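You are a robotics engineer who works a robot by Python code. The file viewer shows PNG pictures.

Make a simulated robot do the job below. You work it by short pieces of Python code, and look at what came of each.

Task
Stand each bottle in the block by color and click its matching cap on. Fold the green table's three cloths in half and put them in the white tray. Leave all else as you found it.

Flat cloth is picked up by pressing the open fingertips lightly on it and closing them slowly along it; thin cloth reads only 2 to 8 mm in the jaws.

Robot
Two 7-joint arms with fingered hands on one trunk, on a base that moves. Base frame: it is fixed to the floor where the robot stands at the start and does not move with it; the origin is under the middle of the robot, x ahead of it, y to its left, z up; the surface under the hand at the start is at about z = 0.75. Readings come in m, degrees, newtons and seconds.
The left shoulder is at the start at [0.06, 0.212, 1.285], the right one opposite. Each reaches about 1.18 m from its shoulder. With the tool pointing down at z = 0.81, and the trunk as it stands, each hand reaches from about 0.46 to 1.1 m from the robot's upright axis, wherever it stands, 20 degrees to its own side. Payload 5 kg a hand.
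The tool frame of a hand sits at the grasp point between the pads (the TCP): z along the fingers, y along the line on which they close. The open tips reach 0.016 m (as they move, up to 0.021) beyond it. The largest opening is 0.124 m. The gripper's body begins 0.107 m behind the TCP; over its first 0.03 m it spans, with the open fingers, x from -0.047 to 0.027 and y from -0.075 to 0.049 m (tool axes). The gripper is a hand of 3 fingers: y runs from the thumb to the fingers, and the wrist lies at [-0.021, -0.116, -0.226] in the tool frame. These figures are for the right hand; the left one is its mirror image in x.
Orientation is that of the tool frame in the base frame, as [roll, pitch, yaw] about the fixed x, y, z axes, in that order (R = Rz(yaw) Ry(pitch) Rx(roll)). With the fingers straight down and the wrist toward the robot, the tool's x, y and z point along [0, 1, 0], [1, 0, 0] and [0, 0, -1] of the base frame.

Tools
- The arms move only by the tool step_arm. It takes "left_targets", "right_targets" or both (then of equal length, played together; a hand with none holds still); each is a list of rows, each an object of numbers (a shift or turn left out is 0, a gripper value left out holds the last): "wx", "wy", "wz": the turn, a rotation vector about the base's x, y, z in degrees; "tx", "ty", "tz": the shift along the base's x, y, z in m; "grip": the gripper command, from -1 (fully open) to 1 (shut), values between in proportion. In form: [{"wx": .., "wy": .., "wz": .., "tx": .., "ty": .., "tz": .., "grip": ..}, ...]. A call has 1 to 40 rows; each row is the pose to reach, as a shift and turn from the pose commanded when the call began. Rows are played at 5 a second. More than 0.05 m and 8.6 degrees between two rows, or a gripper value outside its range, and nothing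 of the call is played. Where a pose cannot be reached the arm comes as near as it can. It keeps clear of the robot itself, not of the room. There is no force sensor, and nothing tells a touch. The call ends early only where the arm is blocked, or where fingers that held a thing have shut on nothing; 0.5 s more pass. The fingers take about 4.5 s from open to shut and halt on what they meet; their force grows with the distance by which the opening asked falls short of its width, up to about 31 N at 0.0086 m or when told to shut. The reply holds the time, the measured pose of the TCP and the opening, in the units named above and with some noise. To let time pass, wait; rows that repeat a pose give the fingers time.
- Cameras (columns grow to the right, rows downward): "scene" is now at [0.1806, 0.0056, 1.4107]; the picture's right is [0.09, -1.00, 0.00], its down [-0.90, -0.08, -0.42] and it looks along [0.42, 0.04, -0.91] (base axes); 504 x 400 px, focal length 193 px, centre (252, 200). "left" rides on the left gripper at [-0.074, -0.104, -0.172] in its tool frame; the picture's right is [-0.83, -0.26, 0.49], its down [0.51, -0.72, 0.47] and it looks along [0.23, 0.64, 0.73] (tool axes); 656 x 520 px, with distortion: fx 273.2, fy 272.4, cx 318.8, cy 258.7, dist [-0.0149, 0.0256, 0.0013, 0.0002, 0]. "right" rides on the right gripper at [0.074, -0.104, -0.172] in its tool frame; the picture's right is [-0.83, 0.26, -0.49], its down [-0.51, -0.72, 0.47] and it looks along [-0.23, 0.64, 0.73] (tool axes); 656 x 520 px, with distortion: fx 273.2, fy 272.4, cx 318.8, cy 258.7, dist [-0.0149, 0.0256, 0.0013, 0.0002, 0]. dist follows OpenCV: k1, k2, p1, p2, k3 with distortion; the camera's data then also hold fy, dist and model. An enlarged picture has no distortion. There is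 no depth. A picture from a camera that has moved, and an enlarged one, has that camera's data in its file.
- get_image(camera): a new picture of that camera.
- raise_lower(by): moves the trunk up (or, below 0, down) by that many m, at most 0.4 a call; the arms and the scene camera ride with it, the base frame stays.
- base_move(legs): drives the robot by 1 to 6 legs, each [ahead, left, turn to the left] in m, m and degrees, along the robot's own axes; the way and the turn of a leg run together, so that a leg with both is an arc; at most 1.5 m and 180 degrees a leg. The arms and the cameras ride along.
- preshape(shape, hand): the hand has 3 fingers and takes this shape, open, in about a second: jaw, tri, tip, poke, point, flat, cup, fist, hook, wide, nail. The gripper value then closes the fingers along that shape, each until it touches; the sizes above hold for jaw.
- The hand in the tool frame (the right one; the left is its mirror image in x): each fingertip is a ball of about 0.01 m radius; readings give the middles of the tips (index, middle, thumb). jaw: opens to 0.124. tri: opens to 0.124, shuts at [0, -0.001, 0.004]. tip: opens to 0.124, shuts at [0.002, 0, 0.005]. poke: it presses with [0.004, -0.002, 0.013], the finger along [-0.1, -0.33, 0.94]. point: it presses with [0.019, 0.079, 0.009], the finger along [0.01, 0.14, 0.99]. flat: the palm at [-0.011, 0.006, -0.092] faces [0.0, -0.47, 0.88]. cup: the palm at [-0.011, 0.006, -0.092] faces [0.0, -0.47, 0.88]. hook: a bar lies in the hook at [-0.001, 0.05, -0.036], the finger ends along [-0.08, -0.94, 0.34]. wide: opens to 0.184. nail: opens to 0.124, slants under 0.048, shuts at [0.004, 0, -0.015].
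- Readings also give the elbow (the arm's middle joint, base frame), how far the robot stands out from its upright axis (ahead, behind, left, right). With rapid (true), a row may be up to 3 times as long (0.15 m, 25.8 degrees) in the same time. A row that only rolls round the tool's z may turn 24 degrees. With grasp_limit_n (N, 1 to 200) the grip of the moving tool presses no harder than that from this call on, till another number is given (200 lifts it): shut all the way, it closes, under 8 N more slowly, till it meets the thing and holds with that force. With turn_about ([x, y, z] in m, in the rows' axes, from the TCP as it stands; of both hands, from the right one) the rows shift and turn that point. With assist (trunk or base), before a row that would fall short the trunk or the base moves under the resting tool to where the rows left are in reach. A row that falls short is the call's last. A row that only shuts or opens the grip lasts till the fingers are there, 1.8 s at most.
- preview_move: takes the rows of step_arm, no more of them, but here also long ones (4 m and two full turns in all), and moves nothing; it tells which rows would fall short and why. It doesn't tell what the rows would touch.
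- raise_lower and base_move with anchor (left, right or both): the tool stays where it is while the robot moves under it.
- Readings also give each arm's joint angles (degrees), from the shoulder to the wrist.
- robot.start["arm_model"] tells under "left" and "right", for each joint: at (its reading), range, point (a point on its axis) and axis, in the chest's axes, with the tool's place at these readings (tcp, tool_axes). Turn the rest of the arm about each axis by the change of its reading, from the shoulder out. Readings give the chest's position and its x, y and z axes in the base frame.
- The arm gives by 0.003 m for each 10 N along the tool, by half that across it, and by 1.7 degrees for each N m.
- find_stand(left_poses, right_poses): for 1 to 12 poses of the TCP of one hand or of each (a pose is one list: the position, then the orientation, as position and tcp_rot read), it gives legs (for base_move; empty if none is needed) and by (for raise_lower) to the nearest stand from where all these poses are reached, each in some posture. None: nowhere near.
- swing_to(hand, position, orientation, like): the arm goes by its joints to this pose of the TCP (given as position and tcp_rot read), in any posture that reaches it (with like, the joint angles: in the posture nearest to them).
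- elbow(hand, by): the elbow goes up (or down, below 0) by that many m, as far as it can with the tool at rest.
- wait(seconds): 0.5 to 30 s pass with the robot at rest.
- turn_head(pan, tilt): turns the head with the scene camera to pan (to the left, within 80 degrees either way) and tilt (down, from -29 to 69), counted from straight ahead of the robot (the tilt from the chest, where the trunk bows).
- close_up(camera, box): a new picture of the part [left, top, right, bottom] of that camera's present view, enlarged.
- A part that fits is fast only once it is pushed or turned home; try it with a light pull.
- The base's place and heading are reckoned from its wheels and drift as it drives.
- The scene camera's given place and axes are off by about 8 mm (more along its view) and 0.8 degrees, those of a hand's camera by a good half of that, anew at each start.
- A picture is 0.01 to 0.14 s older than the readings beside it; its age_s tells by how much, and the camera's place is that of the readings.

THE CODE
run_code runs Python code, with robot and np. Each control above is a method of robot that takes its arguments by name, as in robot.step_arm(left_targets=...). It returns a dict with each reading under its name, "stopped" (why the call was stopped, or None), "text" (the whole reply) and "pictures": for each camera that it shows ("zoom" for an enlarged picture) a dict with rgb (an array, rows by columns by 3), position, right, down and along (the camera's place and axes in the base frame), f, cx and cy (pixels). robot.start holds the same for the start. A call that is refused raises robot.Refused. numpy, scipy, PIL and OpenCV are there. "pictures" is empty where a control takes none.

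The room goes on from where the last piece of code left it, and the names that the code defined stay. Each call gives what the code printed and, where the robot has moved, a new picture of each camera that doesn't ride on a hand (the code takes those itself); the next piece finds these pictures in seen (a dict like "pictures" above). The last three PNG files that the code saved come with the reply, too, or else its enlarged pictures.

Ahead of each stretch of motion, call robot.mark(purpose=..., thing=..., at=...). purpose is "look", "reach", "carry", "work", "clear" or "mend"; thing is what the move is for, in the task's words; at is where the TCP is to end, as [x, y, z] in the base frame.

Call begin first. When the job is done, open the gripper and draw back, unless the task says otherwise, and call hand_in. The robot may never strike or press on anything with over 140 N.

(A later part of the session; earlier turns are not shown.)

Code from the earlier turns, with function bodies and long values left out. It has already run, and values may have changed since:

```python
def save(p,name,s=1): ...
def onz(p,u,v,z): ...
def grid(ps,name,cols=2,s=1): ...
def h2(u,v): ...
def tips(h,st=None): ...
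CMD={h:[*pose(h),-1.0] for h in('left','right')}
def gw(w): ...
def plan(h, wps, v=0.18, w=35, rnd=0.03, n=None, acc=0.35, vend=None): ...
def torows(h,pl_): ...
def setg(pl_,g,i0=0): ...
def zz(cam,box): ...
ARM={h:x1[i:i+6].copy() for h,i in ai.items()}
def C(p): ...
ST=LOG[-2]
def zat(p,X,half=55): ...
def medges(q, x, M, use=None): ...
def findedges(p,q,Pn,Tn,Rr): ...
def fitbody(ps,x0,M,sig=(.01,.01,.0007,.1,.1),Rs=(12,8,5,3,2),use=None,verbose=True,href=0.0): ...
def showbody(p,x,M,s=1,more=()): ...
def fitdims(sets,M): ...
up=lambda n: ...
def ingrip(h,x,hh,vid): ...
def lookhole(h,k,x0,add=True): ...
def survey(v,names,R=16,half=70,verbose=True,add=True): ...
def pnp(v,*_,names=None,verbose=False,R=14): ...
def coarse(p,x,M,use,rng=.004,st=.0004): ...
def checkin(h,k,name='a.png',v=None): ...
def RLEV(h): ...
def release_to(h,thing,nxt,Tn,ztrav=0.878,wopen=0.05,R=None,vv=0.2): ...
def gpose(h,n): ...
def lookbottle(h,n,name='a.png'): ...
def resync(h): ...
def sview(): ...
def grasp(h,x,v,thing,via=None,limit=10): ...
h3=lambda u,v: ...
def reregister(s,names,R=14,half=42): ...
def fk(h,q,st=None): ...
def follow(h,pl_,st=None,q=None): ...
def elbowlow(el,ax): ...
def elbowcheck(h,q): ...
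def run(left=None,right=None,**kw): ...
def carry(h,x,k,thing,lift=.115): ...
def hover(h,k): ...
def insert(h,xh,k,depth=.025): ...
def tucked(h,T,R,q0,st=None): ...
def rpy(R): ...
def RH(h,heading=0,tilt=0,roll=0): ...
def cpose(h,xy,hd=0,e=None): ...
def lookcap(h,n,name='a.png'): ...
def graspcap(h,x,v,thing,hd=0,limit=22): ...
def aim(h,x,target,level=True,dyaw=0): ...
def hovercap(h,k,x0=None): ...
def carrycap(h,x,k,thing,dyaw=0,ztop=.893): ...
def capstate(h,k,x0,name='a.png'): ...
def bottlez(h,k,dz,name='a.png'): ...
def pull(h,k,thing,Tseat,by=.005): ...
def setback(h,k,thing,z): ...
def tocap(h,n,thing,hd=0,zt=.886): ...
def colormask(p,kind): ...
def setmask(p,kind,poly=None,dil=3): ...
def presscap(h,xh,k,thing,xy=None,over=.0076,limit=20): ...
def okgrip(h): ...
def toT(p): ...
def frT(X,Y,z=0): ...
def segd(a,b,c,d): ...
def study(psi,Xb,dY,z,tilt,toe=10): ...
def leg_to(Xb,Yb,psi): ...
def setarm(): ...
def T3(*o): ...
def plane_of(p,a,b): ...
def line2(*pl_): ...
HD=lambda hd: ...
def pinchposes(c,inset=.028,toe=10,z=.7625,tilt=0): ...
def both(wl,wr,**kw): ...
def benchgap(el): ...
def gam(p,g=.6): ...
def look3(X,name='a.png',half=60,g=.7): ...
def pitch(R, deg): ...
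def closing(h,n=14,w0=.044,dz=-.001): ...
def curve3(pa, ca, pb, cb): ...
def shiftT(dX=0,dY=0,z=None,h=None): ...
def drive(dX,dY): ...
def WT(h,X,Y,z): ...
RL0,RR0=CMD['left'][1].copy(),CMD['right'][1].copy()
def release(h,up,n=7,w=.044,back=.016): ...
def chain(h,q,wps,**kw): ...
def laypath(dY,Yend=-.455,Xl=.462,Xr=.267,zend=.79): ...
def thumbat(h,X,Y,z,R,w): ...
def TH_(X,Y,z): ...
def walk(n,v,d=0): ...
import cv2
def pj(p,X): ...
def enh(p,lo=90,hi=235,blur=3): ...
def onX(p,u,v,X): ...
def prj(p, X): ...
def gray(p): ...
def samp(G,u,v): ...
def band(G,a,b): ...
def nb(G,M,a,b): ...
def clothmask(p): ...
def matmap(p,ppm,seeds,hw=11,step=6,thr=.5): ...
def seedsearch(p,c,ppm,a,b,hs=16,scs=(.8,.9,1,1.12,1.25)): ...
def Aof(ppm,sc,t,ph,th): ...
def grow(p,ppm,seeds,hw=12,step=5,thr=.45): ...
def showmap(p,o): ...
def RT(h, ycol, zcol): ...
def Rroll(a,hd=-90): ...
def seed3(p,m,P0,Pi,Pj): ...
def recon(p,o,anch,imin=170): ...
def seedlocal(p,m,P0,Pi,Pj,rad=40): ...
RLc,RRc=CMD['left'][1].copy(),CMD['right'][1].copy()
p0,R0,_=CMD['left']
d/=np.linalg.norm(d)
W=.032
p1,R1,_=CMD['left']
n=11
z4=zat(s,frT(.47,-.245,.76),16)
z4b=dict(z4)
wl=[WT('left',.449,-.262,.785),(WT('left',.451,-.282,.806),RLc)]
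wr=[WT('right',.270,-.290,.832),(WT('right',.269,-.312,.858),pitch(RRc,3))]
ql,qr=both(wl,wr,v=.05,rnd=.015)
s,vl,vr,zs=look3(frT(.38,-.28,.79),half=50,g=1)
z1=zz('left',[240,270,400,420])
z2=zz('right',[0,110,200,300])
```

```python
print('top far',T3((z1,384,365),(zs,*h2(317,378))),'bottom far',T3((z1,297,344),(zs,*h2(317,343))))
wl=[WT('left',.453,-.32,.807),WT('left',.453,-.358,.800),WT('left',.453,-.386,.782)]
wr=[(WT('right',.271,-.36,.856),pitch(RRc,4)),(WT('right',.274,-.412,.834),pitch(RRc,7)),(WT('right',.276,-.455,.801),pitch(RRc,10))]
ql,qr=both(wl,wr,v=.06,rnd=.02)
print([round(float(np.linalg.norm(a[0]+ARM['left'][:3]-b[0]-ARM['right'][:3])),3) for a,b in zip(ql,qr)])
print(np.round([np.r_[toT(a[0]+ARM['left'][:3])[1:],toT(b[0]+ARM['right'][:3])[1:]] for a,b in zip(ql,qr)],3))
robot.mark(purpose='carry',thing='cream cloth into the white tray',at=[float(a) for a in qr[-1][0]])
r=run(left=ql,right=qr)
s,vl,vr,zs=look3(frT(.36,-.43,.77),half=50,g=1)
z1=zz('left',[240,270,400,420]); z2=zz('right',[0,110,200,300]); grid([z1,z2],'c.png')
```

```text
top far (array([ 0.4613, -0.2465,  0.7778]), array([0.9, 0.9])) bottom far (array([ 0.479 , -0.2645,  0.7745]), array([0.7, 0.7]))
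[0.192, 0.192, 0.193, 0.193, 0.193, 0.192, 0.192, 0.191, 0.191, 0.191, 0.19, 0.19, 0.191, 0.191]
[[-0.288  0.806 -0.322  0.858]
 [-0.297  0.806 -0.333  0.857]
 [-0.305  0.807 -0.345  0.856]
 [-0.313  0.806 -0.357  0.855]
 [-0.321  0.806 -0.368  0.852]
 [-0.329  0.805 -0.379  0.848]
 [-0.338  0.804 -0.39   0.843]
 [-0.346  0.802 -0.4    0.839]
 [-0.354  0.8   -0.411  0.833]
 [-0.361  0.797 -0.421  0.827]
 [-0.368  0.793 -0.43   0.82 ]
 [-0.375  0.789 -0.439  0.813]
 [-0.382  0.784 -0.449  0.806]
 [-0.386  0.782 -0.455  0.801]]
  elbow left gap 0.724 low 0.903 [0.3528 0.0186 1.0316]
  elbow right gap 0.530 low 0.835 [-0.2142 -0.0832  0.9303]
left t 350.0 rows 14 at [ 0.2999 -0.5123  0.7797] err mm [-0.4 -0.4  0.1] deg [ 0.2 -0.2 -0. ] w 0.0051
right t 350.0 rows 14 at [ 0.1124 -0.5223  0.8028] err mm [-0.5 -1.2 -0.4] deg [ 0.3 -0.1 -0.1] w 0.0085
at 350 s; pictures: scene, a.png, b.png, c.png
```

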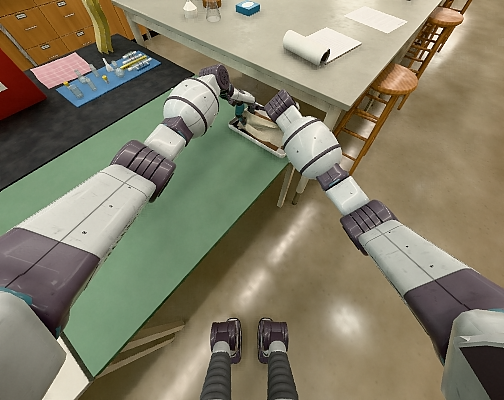

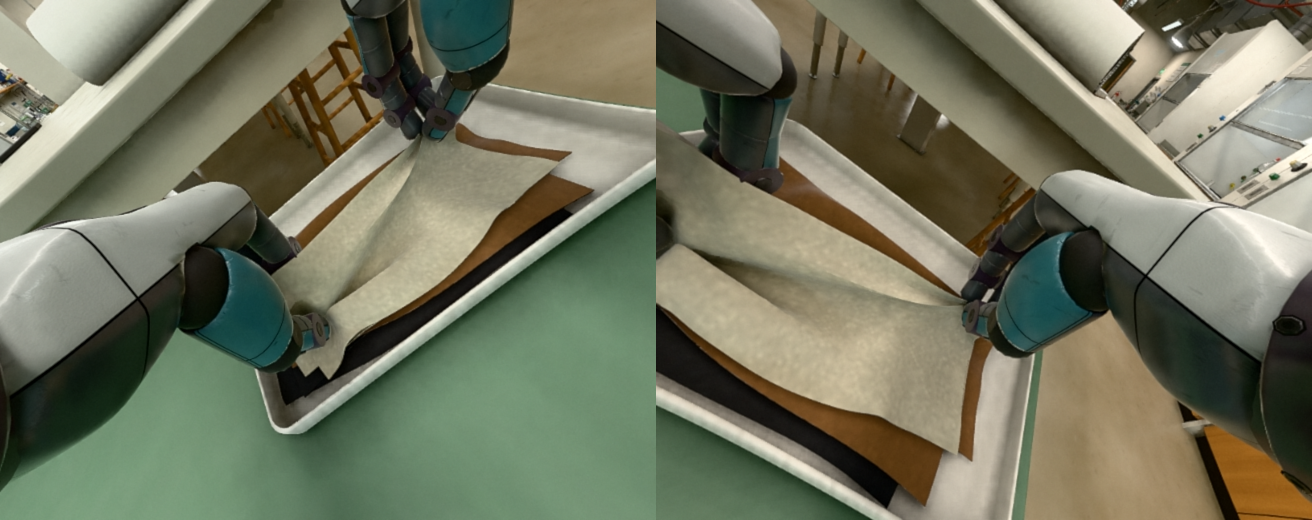

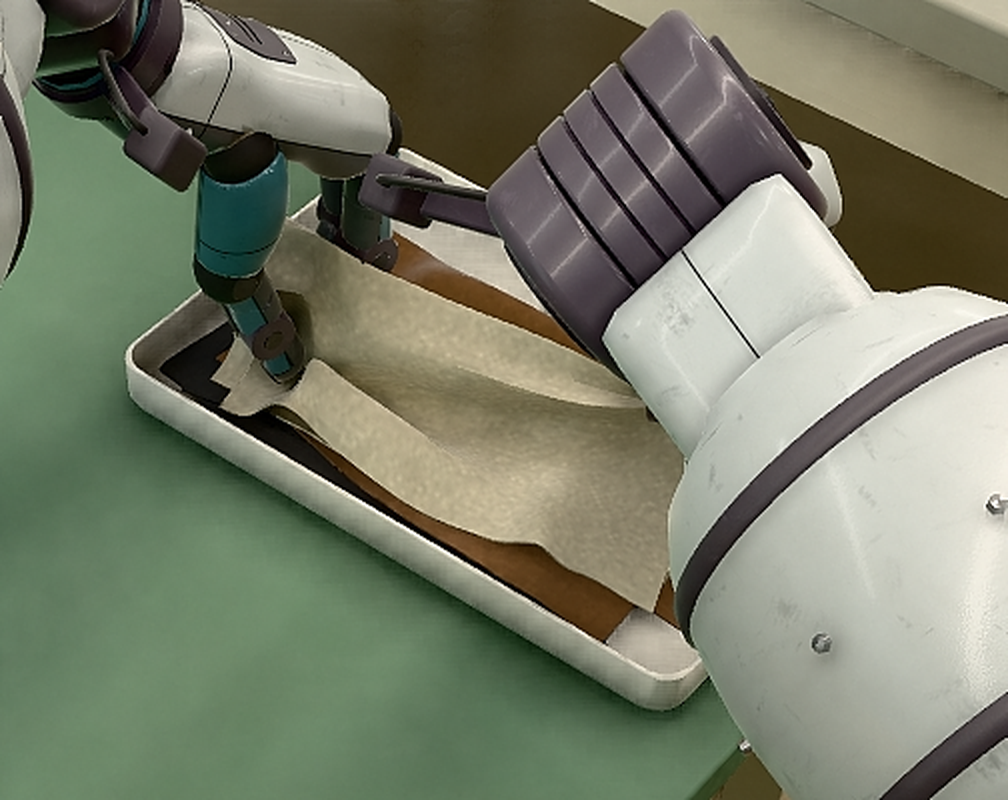

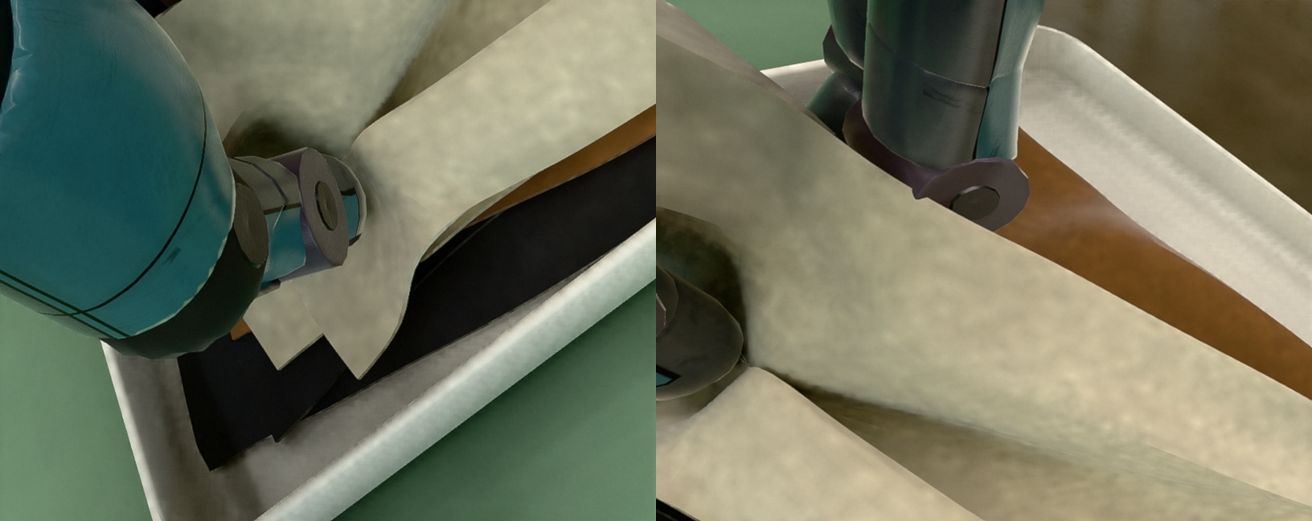

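```python
p0,R0,_=CMD['left']; th0=toT(tips('left')[2]+ARM['left'][:3]); print(th0)
n=14; ql=[]
for i in range(n):
    f=(i+1)/n; w_=.008+(.078-.008)*min(1,(i+1)/(n-1)); wl_=.008+(.078-.008)*max(0,min(1,(i+.3)/(n-1)))
    R=pitch(R0,16*min(1,f*1.3))
    ql.append([thumbat('left',th0[0]+.002,th0[1]+.001,.7795+(.7715-.7795)*min(1,f*3),R,wl_-.004*(1-f)),R,gw(w_)])
print(np.round([toT(a[0]+ARM['left'][:3]) for a in ql],3))
robot.mark(purpose='clear',thing='cream cloth: let its fold fall over',at=[float(a) for a in ql[-1][0]])
r=run(left=ql)
print([toT(t+ARM['left'][:3]) for t in tips('left')])
s,vl,vr,zs=look3(frT(.36,-.43,.77),half=50,g=1)
```

```text
[ 0.4529 -0.3782  0.7791]
[[ 0.452 -0.39   0.781]
 [ 0.452 -0.393  0.78 ]
 [ 0.451 -0.395  0.779]
 [ 0.451 -0.398  0.778]
 [ 0.45  -0.401  0.778]
 [ 0.45  -0.403  0.779]
 [ 0.449 -0.406  0.78 ]
 [ 0.449 -0.408  0.781]
 [ 0.448 -0.411  0.783]
 [ 0.448 -0.413  0.784]
 [ 0.447 -0.416  0.786]
 [ 0.447 -0.418  0.787]
 [ 0.446 -0.421  0.787]
 [ 0.446 -0.423  0.788]]
  elbow left gap 0.724 low 0.927 [0.3419 0.0336 1.0051]
left t 353.3 rows 14 at [ 0.281  -0.5448  0.787 ] err mm [-0.6 -0.4  1.4] deg [ 0.1 -0.3 -0.1] w 0.0813
[array([ 0.4276, -0.469 ,  0.7976]), array([ 0.452 , -0.4736,  0.797 ]), array([ 0.4551, -0.3715,  0.7705])]
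at 354 s; pictures: scene, a.png, b.png
```

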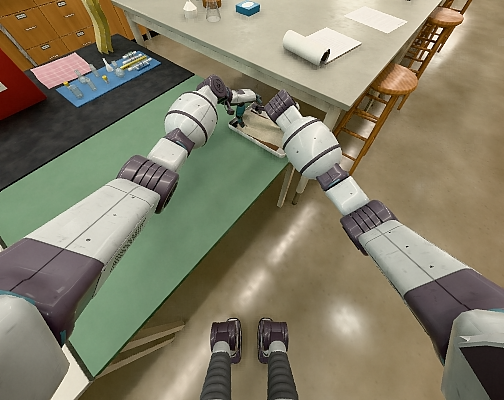

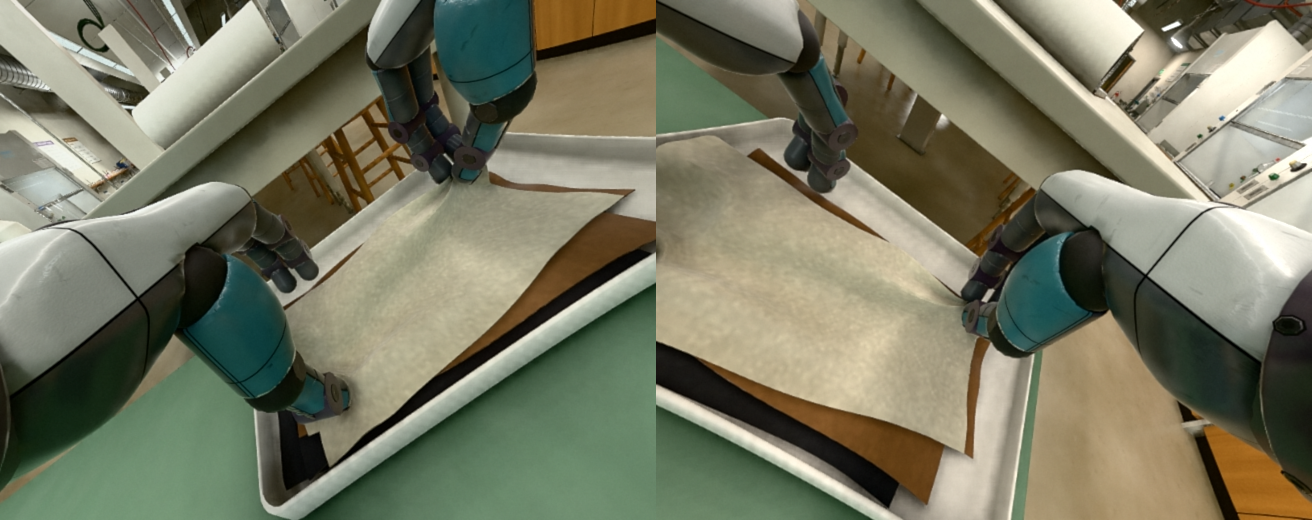

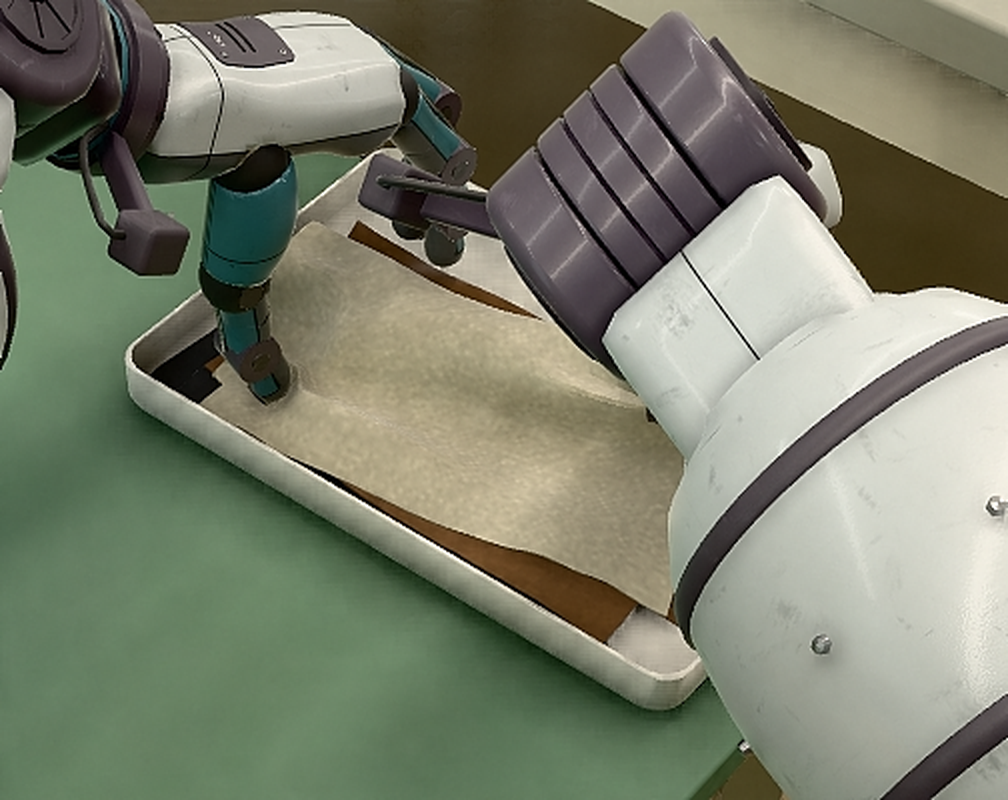

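```python
z1=zz('left',[250,350,420,500]); z4=zat(s,frT(.47,-.37,.76),16); z4b=dict(z4); z4b['rgb']=cv2.resize(z4['rgb'],(656,520))
z2=zz('right',[0,100,200,300]); z3=zz('right',[230,270,370,470]); grid([z1,z4b,z2,z3],'a.png')
print('top far',toT(onz(C(vl),331,468,.757)),'bottom far',T3((vl,309,433),(zs,*h2(210,370))))
print('near top',T3((vl,629,195),(vr,310,455)))
```

```text
top far [ 0.4786 -0.3444  0.757 ] bottom far (array([ 0.484 , -0.3635,  0.7649]), array([1.6, 1.6]))
near top (array([ 0.2303, -0.3813,  0.7541]), array([0.3, 0.3]))
at 354 s; pictures: a.png
```

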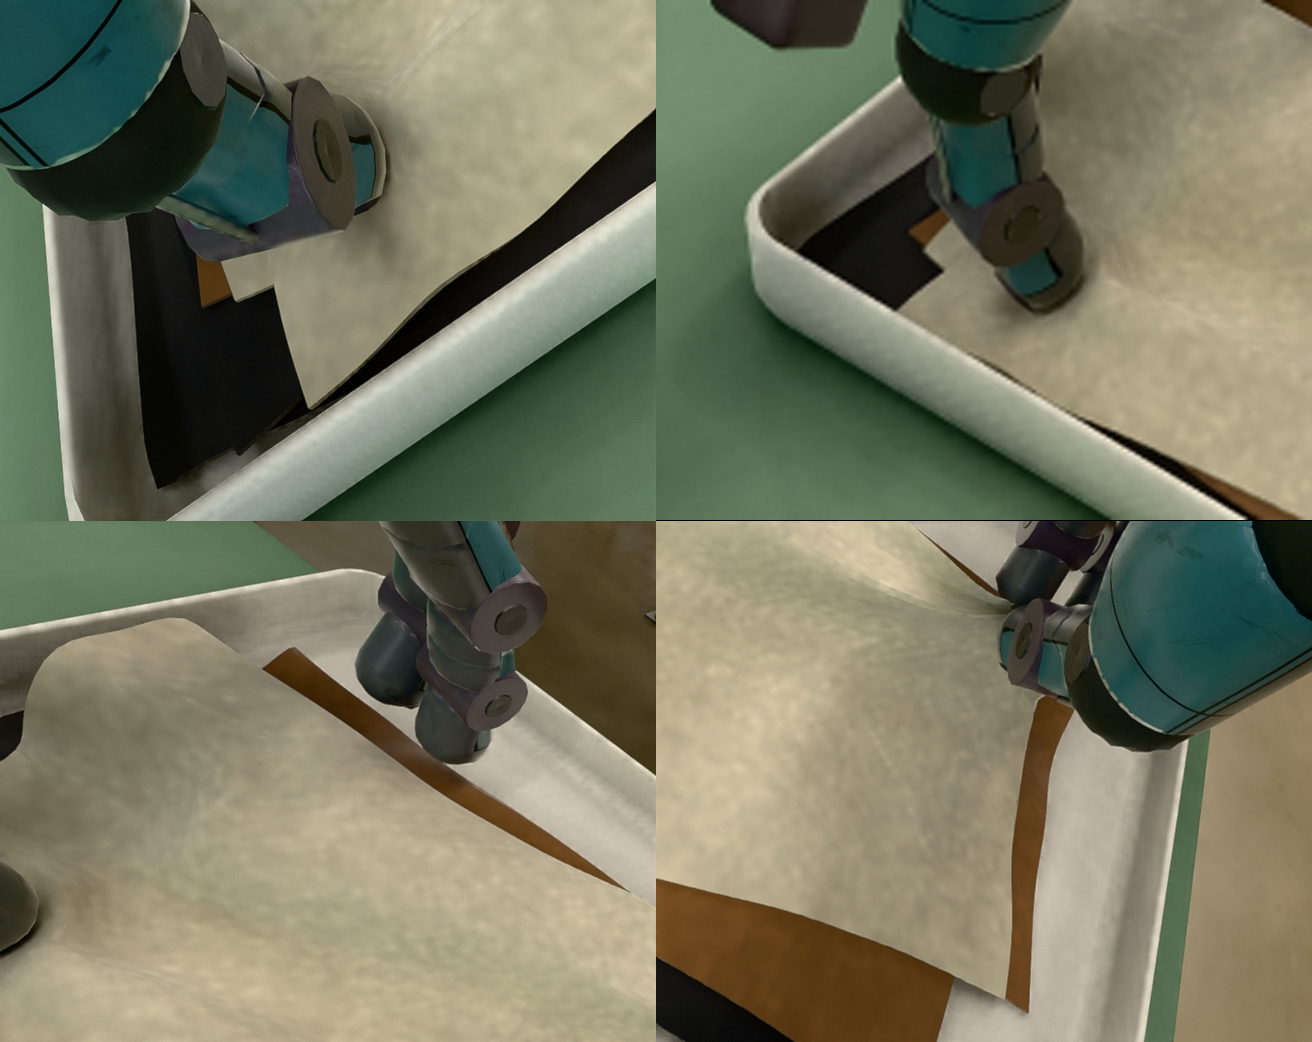

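```python
p0,R0,_=CMD['right']
qr=[[p0+frT(0,-.003,-.002),R0,gw(.014)],[p0+frT(0,-.007,-.003),R0,gw(.02)],[p0+frT(0,-.011,-.003),R0,gw(.026)],[p0+frT(0,-.014,-.002),R0,gw(.032)],[p0+frT(0,-.016,.001),R0,gw(.038)]]
qr=chain('right',qr,[p0+frT(-.004,-.012,.035),(WT('right',.235,-.41,.875),RR0)],v=.10); setg(qr,gw(.044),5)
robot.mark(purpose='clear',thing='cream cloth',at=[float(a) for a in qr[-1][0]])
r=run(right=qr)
s,vl,vr,zs=look3(frT(.36,-.43,.77),half=50,g=1)
```

```text
elbow right gap 0.519 low 0.858 [-0.2402 -0.0897  0.9383]
right t 356.4 rows 12 at [ 0.0878 -0.4657  0.8773] err mm [-1.1 -0.5  0.1] deg [-0.1  0.1 -0.1] w 0.0411
at 356 s; pictures: scene, a.png, b.png
```

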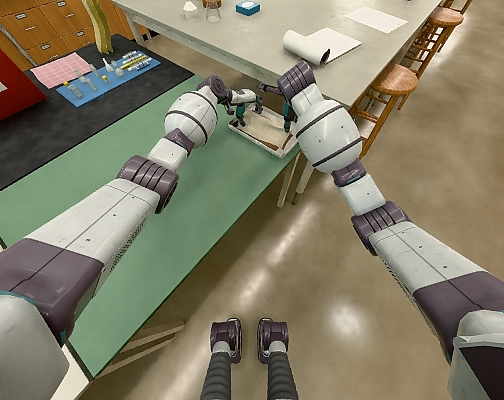

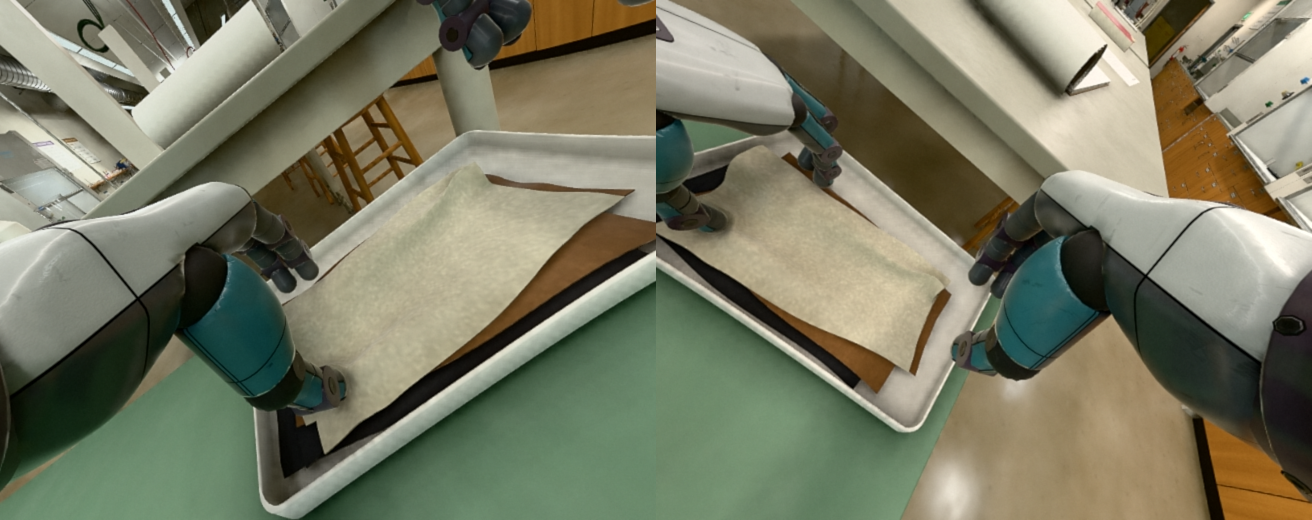

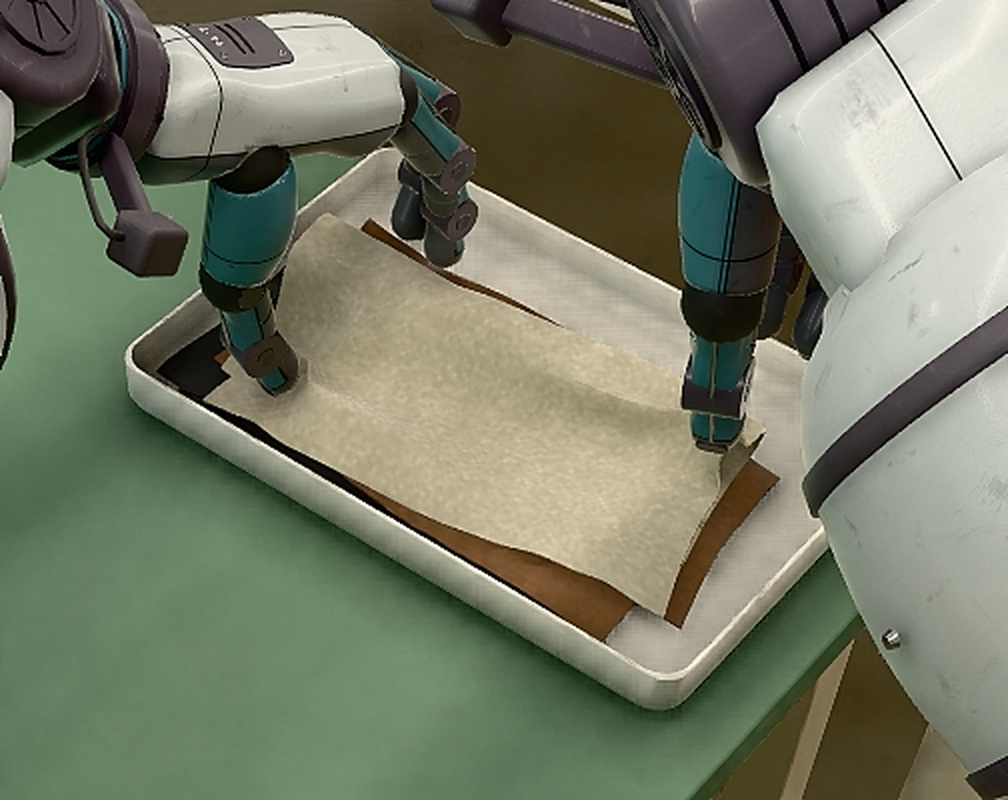

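```python
z5=zat(s,frT(.24,-.425,.77),14); save(z5,'a.png',2)
z4=zat(s,frT(.475,-.40,.77),14); save(z4,'b.png',2)
z1=zz('left',[250,350,420,500]); z3=zz('right',[200,240,330,400]); grid([z1,z3],'c.png')
print([toT(t+ARM['left'][:3]) for t in tips('left')],ST['left_grip_width'])
```

```text
[array([ 0.4279, -0.4683,  0.7968]), array([ 0.4519, -0.4729,  0.7973]), array([ 0.4554, -0.3758,  0.7723])] 0.0751
at 356 s; pictures: a.png, b.png, c.png
```

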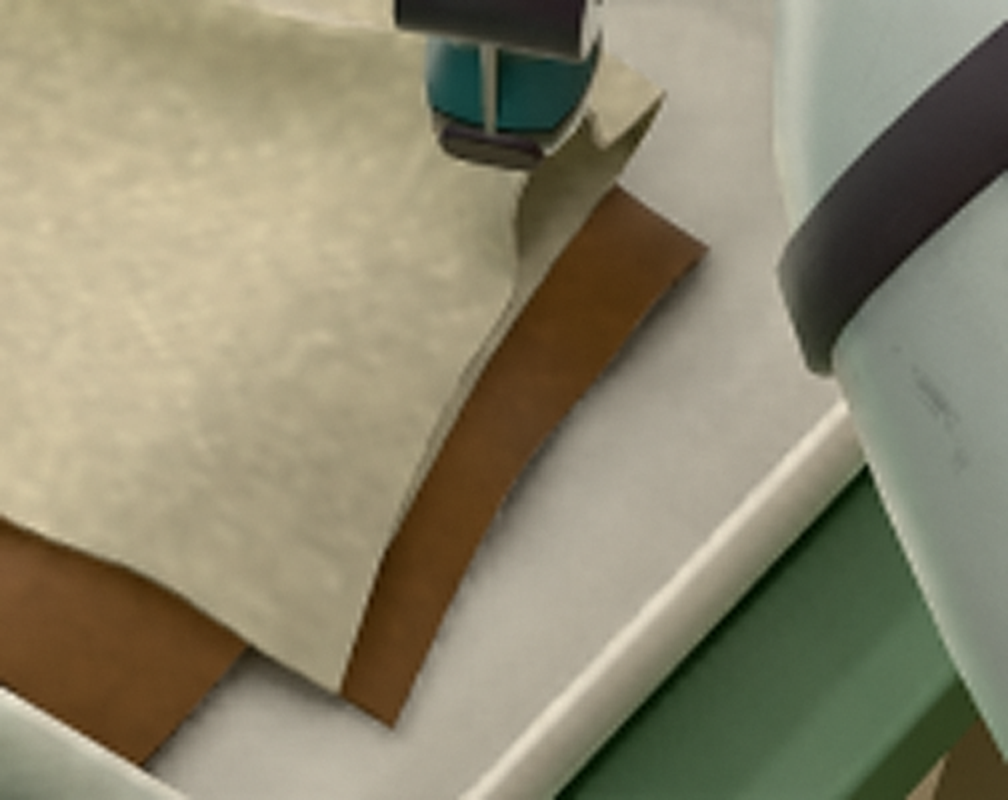

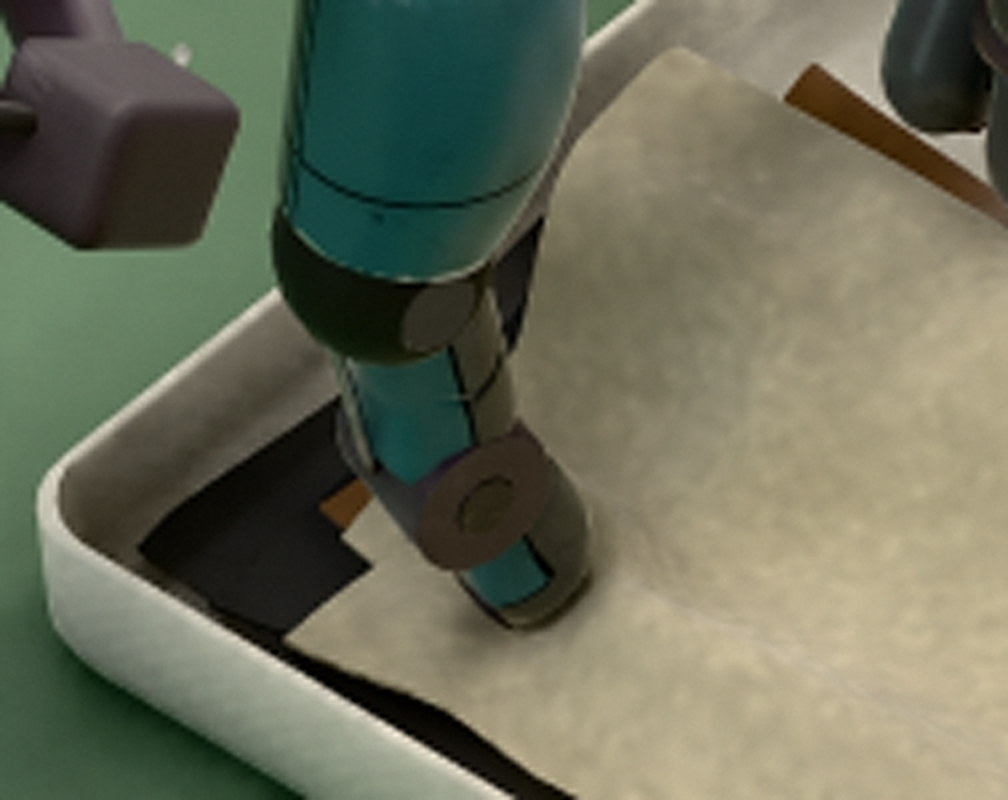

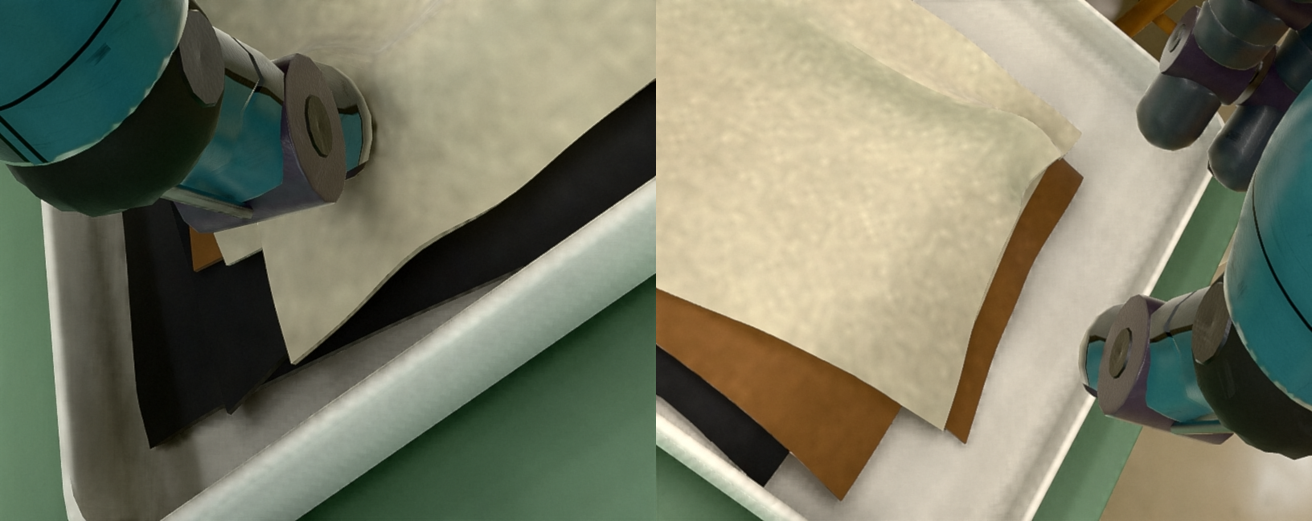

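```python
print('brown top near',T3((z5,*h2(395,728)),(z3,310,443)))
print('brown bot near',toT(onz(C(z3),185,500,.7535)))
print('brown fold near',T3((z5,*h2(710,248)),(z3,427,178)))
print('cream top near',T3((z5,*h2(341,694)),(z3,290,430)))
print('cream bottom last seen',toT(onz(C(z5),*h2(386,552),.757)),toT(onz(C(z3),317,325,.757)))
print('cream fold near',T3((z5,*h2(665,93)),(z3,425,132)))
print('cream hump',T3((z5,*h2(588,113)),(z3,395,140)))
print('cream top far',T3((z4,*h2(284,640)),(z1,293,363)),'bottom far',T3((z4,*h2(339,538)),(z1,226,265)))
print('brown bot far',T3((z4,*h2(319,508)),(z1,194,271)))
print('black far',toT(onz(C(z1),151,447,.753)),toT(onz(C(z1),229,414,.755)))
print('cream fold far',T3((z4,*h2(680,45)),(vr,107,145)))
```

```text
brown top near (array([ 0.2254, -0.3841,  0.7483]), array([0.1, 0.1]))
brown bot near [ 0.2491 -0.3492  0.7535]
brown fold near (array([ 0.2423, -0.4915,  0.7489]), array([0.2, 0.2]))
cream top near (array([ 0.2338, -0.3826,  0.7506]), array([0.1, 0.1]))
cream bottom last seen [ 0.2415 -0.4031  0.757 ] [ 0.2466 -0.4126  0.757 ]
cream fold near (array([ 0.2562, -0.4939,  0.7686]), array([0.5, 0.5]))
cream hump (array([ 0.2633, -0.4837,  0.7673]), array([0.2, 0.2]))
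cream top far (array([ 0.4756, -0.3476,  0.7617]), array([0.9, 0.9])) bottom far (array([ 0.4822, -0.3678,  0.7637]), array([0.9, 0.9]))
brown bot far (array([ 0.4894, -0.3712,  0.7631]), array([0.7, 0.7]))
black far [ 0.5108 -0.355   0.753 ] [ 0.4926 -0.3509  0.755 ]
cream fold far (array([ 0.494 , -0.4609,  0.7887]), array([0.6, 0.6]))
at 356 s; pictures: none, as the robot has not moved
```

```python
for n,(u,v) in dict(brown_top=(310,443),cream_top=(290,430),brown_bot=(185,500),cross=(243,408),brown_side=(345,335)).items(): print(n,toT(onz(C(z3),u,v,.7545)))
Rt=pitch(RH('right',HD(-82),0),19); W=.09
pH=thumbat('right',.238,-.389,.788,Rt,W)
qr=setg(plan('right',[(pH+[0,0,.02],Rt),pH],v=.08,w=22),gw(W))
print(len(qr),toT(pH+ARM['right'][:3]),robot.preview_move(right_targets=torows('right',qr))['text'][:60])
robot.mark(purpose='mend',thing='brown cloth: near corner of its top half',at=[float(a) for a in pH])
r=run(right=qr)
print([toT(t+ARM['right'][:3]) for t in tips('right')],r['right_grip_width'])
s,vl,vr,zs=look3(frT(.36,-.43,.77),half=50,g=1)
z3=zz('right',[210,320,370,470]); save(z3,'c.png',1)
```

```text
brown_top [ 0.2267 -0.382   0.7545]
cream_top [ 0.2344 -0.3815  0.7545]
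brown_bot [ 0.2492 -0.349   0.7545]
cross [ 0.2507 -0.3784  0.7545]
brown_side [ 0.2363 -0.4169  0.7545]
7 [ 0.2451 -0.4397  0.8088] every row is in reach
right fingertips at the last pose, as 
  elbow right gap 0.532 low 0.836 [-0.2529 -0.0586  0.9115]
right t 358.3 rows 7 at [ 0.088  -0.4974  0.8107] err mm [-0.7 -0.8 -0.4] deg [ 0.2 -0.1  0.2] w 0.0918
[array([ 0.261 , -0.4916,  0.821 ]), array([ 0.237 , -0.4943,  0.8216]), array([ 0.2368, -0.3897,  0.7865])] 0.0918
at 358 s; pictures: scene, a.png, b.png, c.png
```

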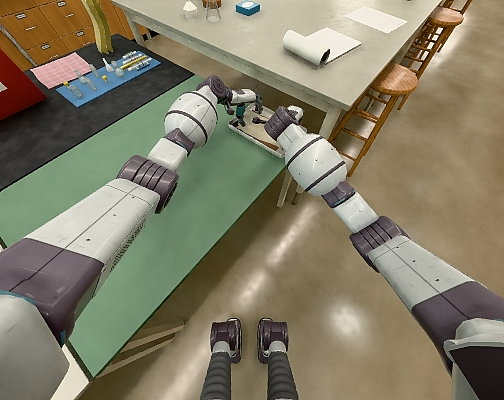

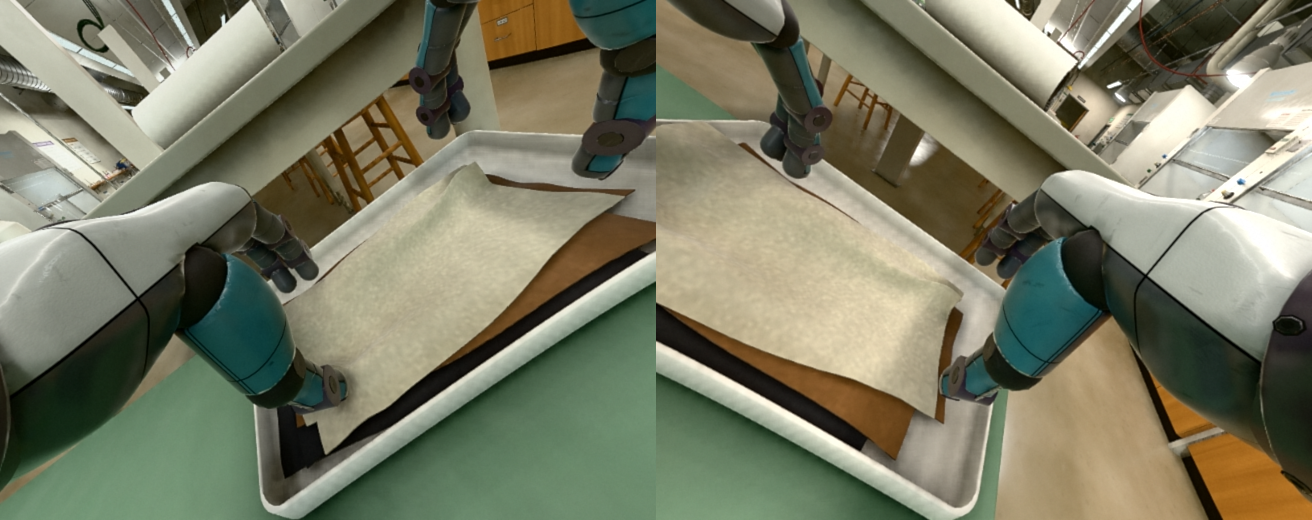

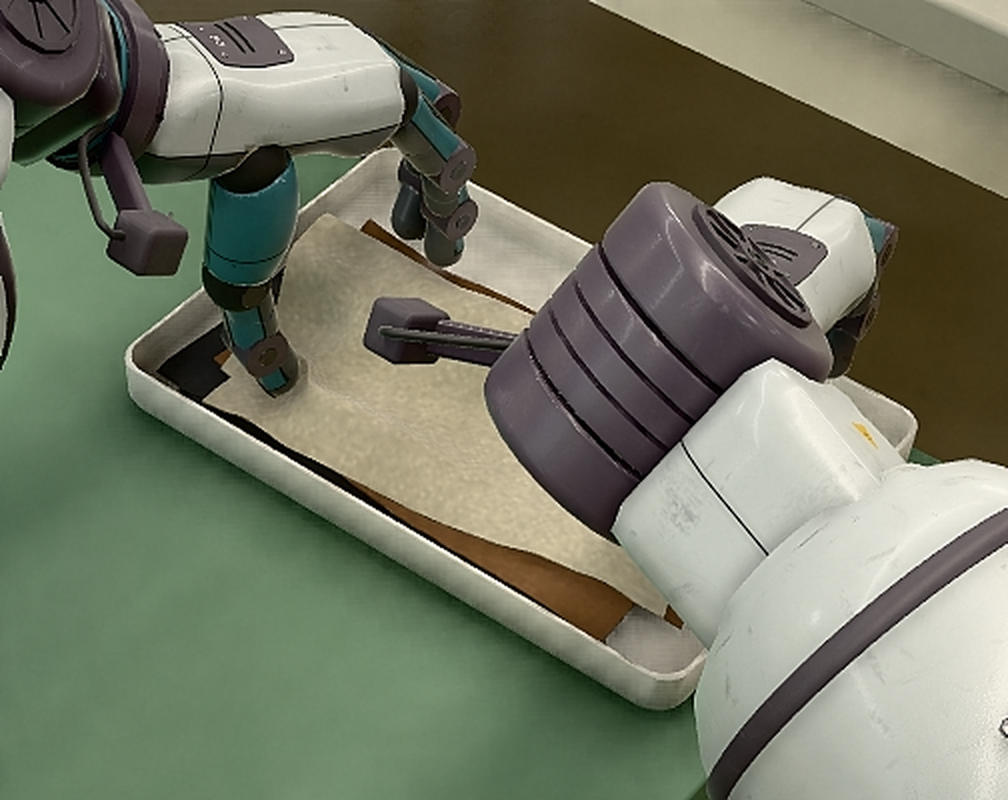

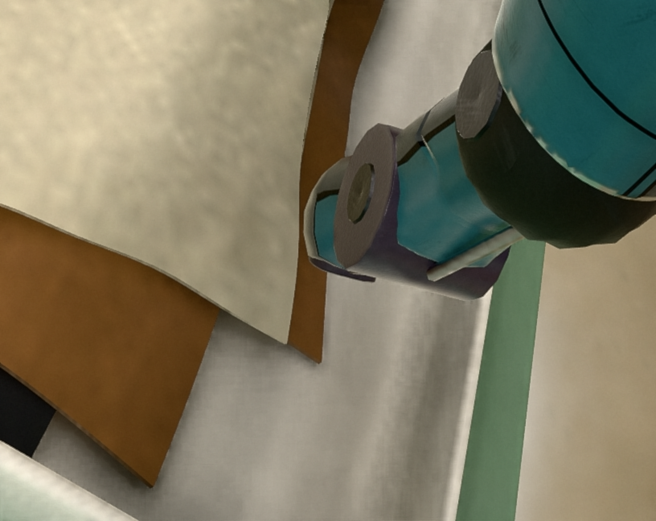

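```python
bt=toT(onz(C(z3),321,362,.7545)); print(bt,toT(onz(C(z3),288,343,.756)),toT(onz(C(z3),152,487,.7535)))
t_now=toT(tips('right')[2]+ARM['right'][:3]); off=CMD['right'][0]-WT('right',*t_now)
X0,Y0=bt[0]+.012,bt[1]-.010
qr=plan('right',[TH_(X0,Y0,.775),TH_(X0,Y0,.7645)],v=.05,rnd=.004)
qr=chain('right',qr,[TH_(X0+.007,Y0+.028,.7648)],v=.03)
robot.mark(purpose='mend',thing='brown cloth: draw the top corner onto the bottom one',at=[float(a) for a in qr[-1][0]])
r=run(right=qr)
print([toT(t+ARM['right'][:3]) for t in tips('right')])
s,vl,vr,zs=look3(frT(.36,-.43,.77),half=50,g=1)
z3=zz('right',[210,320,370,470]); save(z3,'c.png',1)
```

```text
[ 0.226  -0.3829  0.7545] [ 0.2344 -0.3818  0.756 ] [ 0.248  -0.3504  0.7535]
  elbow right gap 0.564 low 0.826 [-0.2448 -0.046   0.9013]
right t 360.4 rows 8 at [ 0.1037 -0.4774  0.7919] err mm [-0.9 -1.5  2.6] deg [ 0.4 -0.3  0.2] w 0.0904
[array([ 0.2692, -0.4676,  0.8021]), array([ 0.2453, -0.4703,  0.8026]), array([ 0.2451, -0.3655,  0.7679])]
at 360 s; pictures: scene, a.png, b.png, c.png
```

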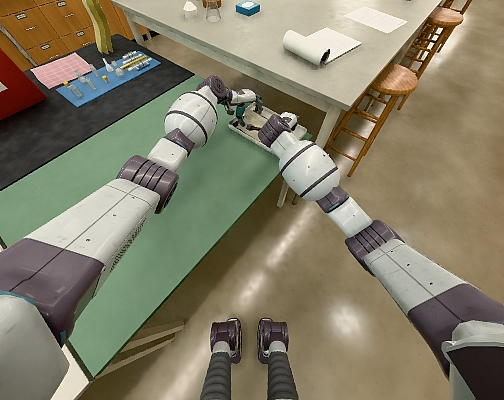

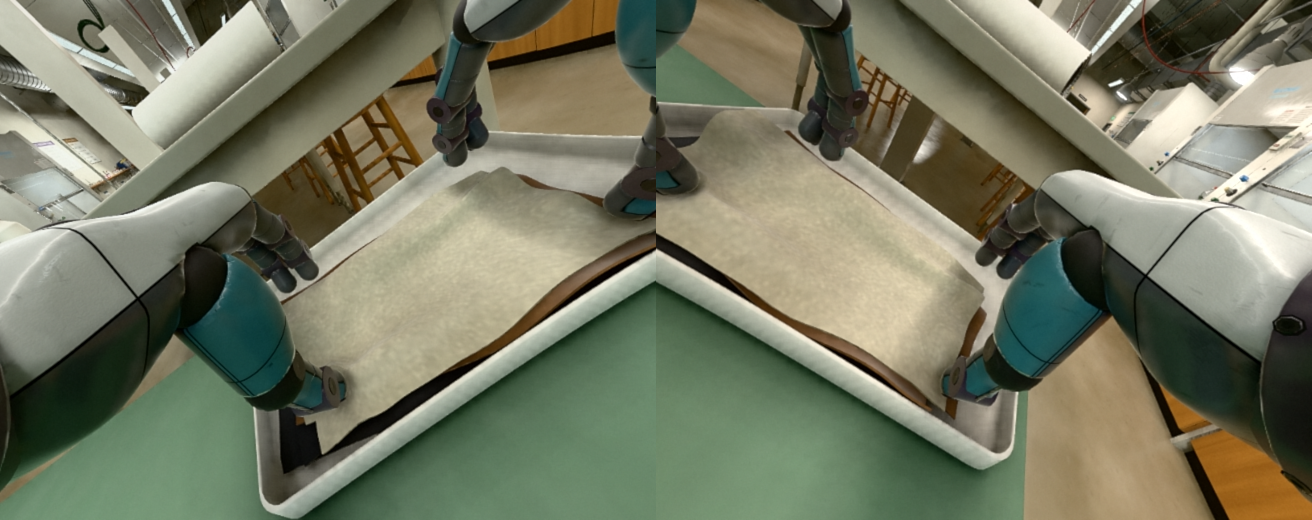

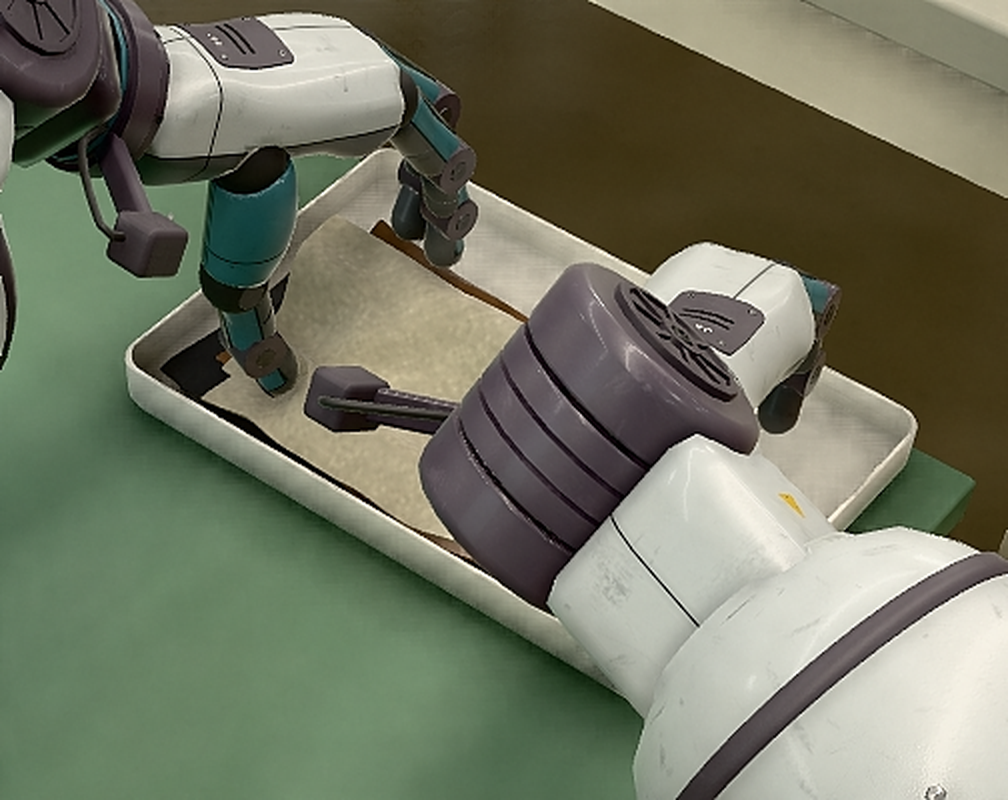

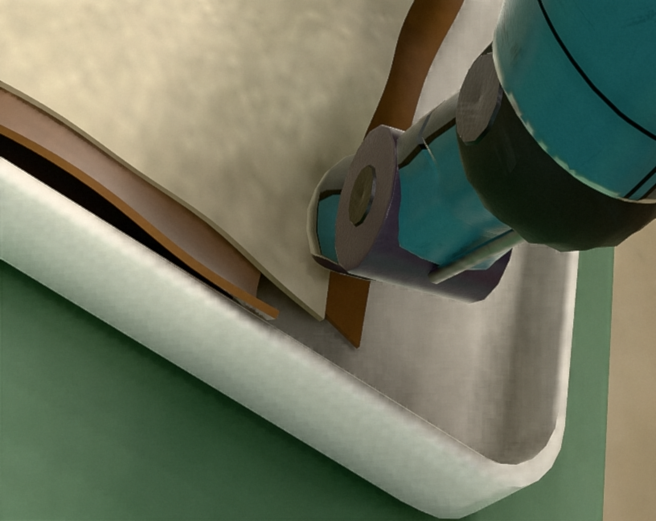

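```python
pl_,pr_=CMD['left'][0],CMD['right'][0]
ql,qr=both([pl_+[0,0,.05],(WT('left',.44,-.375,.90),RL0)],[pr_+[0,0,.05],(WT('right',.235,-.375,.90),RR0)],v=.10,rnd=.025)
setg(ql,-1.0,3); setg(qr,-1.0,3)
robot.mark(purpose='clear',thing='cloths in the white tray',at=[float(a) for a in qr[-1][0]])
r=run(left=ql,right=qr)
s,vl,vr,zs=look3(frT(.36,-.43,.77),half=45,g=.9)
z1=zat(vl,frT(.36,-.42,.765),190); z2=zat(vr,frT(.36,-.42,.765),190); grid([gam(z1,.8),gam(z2,.8)],'c.png')
```

```text
elbow left gap 0.736 low 0.934 [0.3864 0.0312 1.0416]
  elbow right gap 0.533 low 0.828 [-0.2307 -0.0829  0.9315]
left t 362.4 rows 8 at [ 0.2919 -0.4975  0.8974] err mm [ 0.3 -0.2 -0.2] deg [0.1 0.3 0.2] w 0.118
right t 362.4 rows 8 at [ 0.0998 -0.4335  0.9019] err mm [-0.5 -1.4 -0.3] deg [-0.   0.  -0.2] w 0.1166
at 365 s; pictures: scene, a.png, b.png, c.png
```

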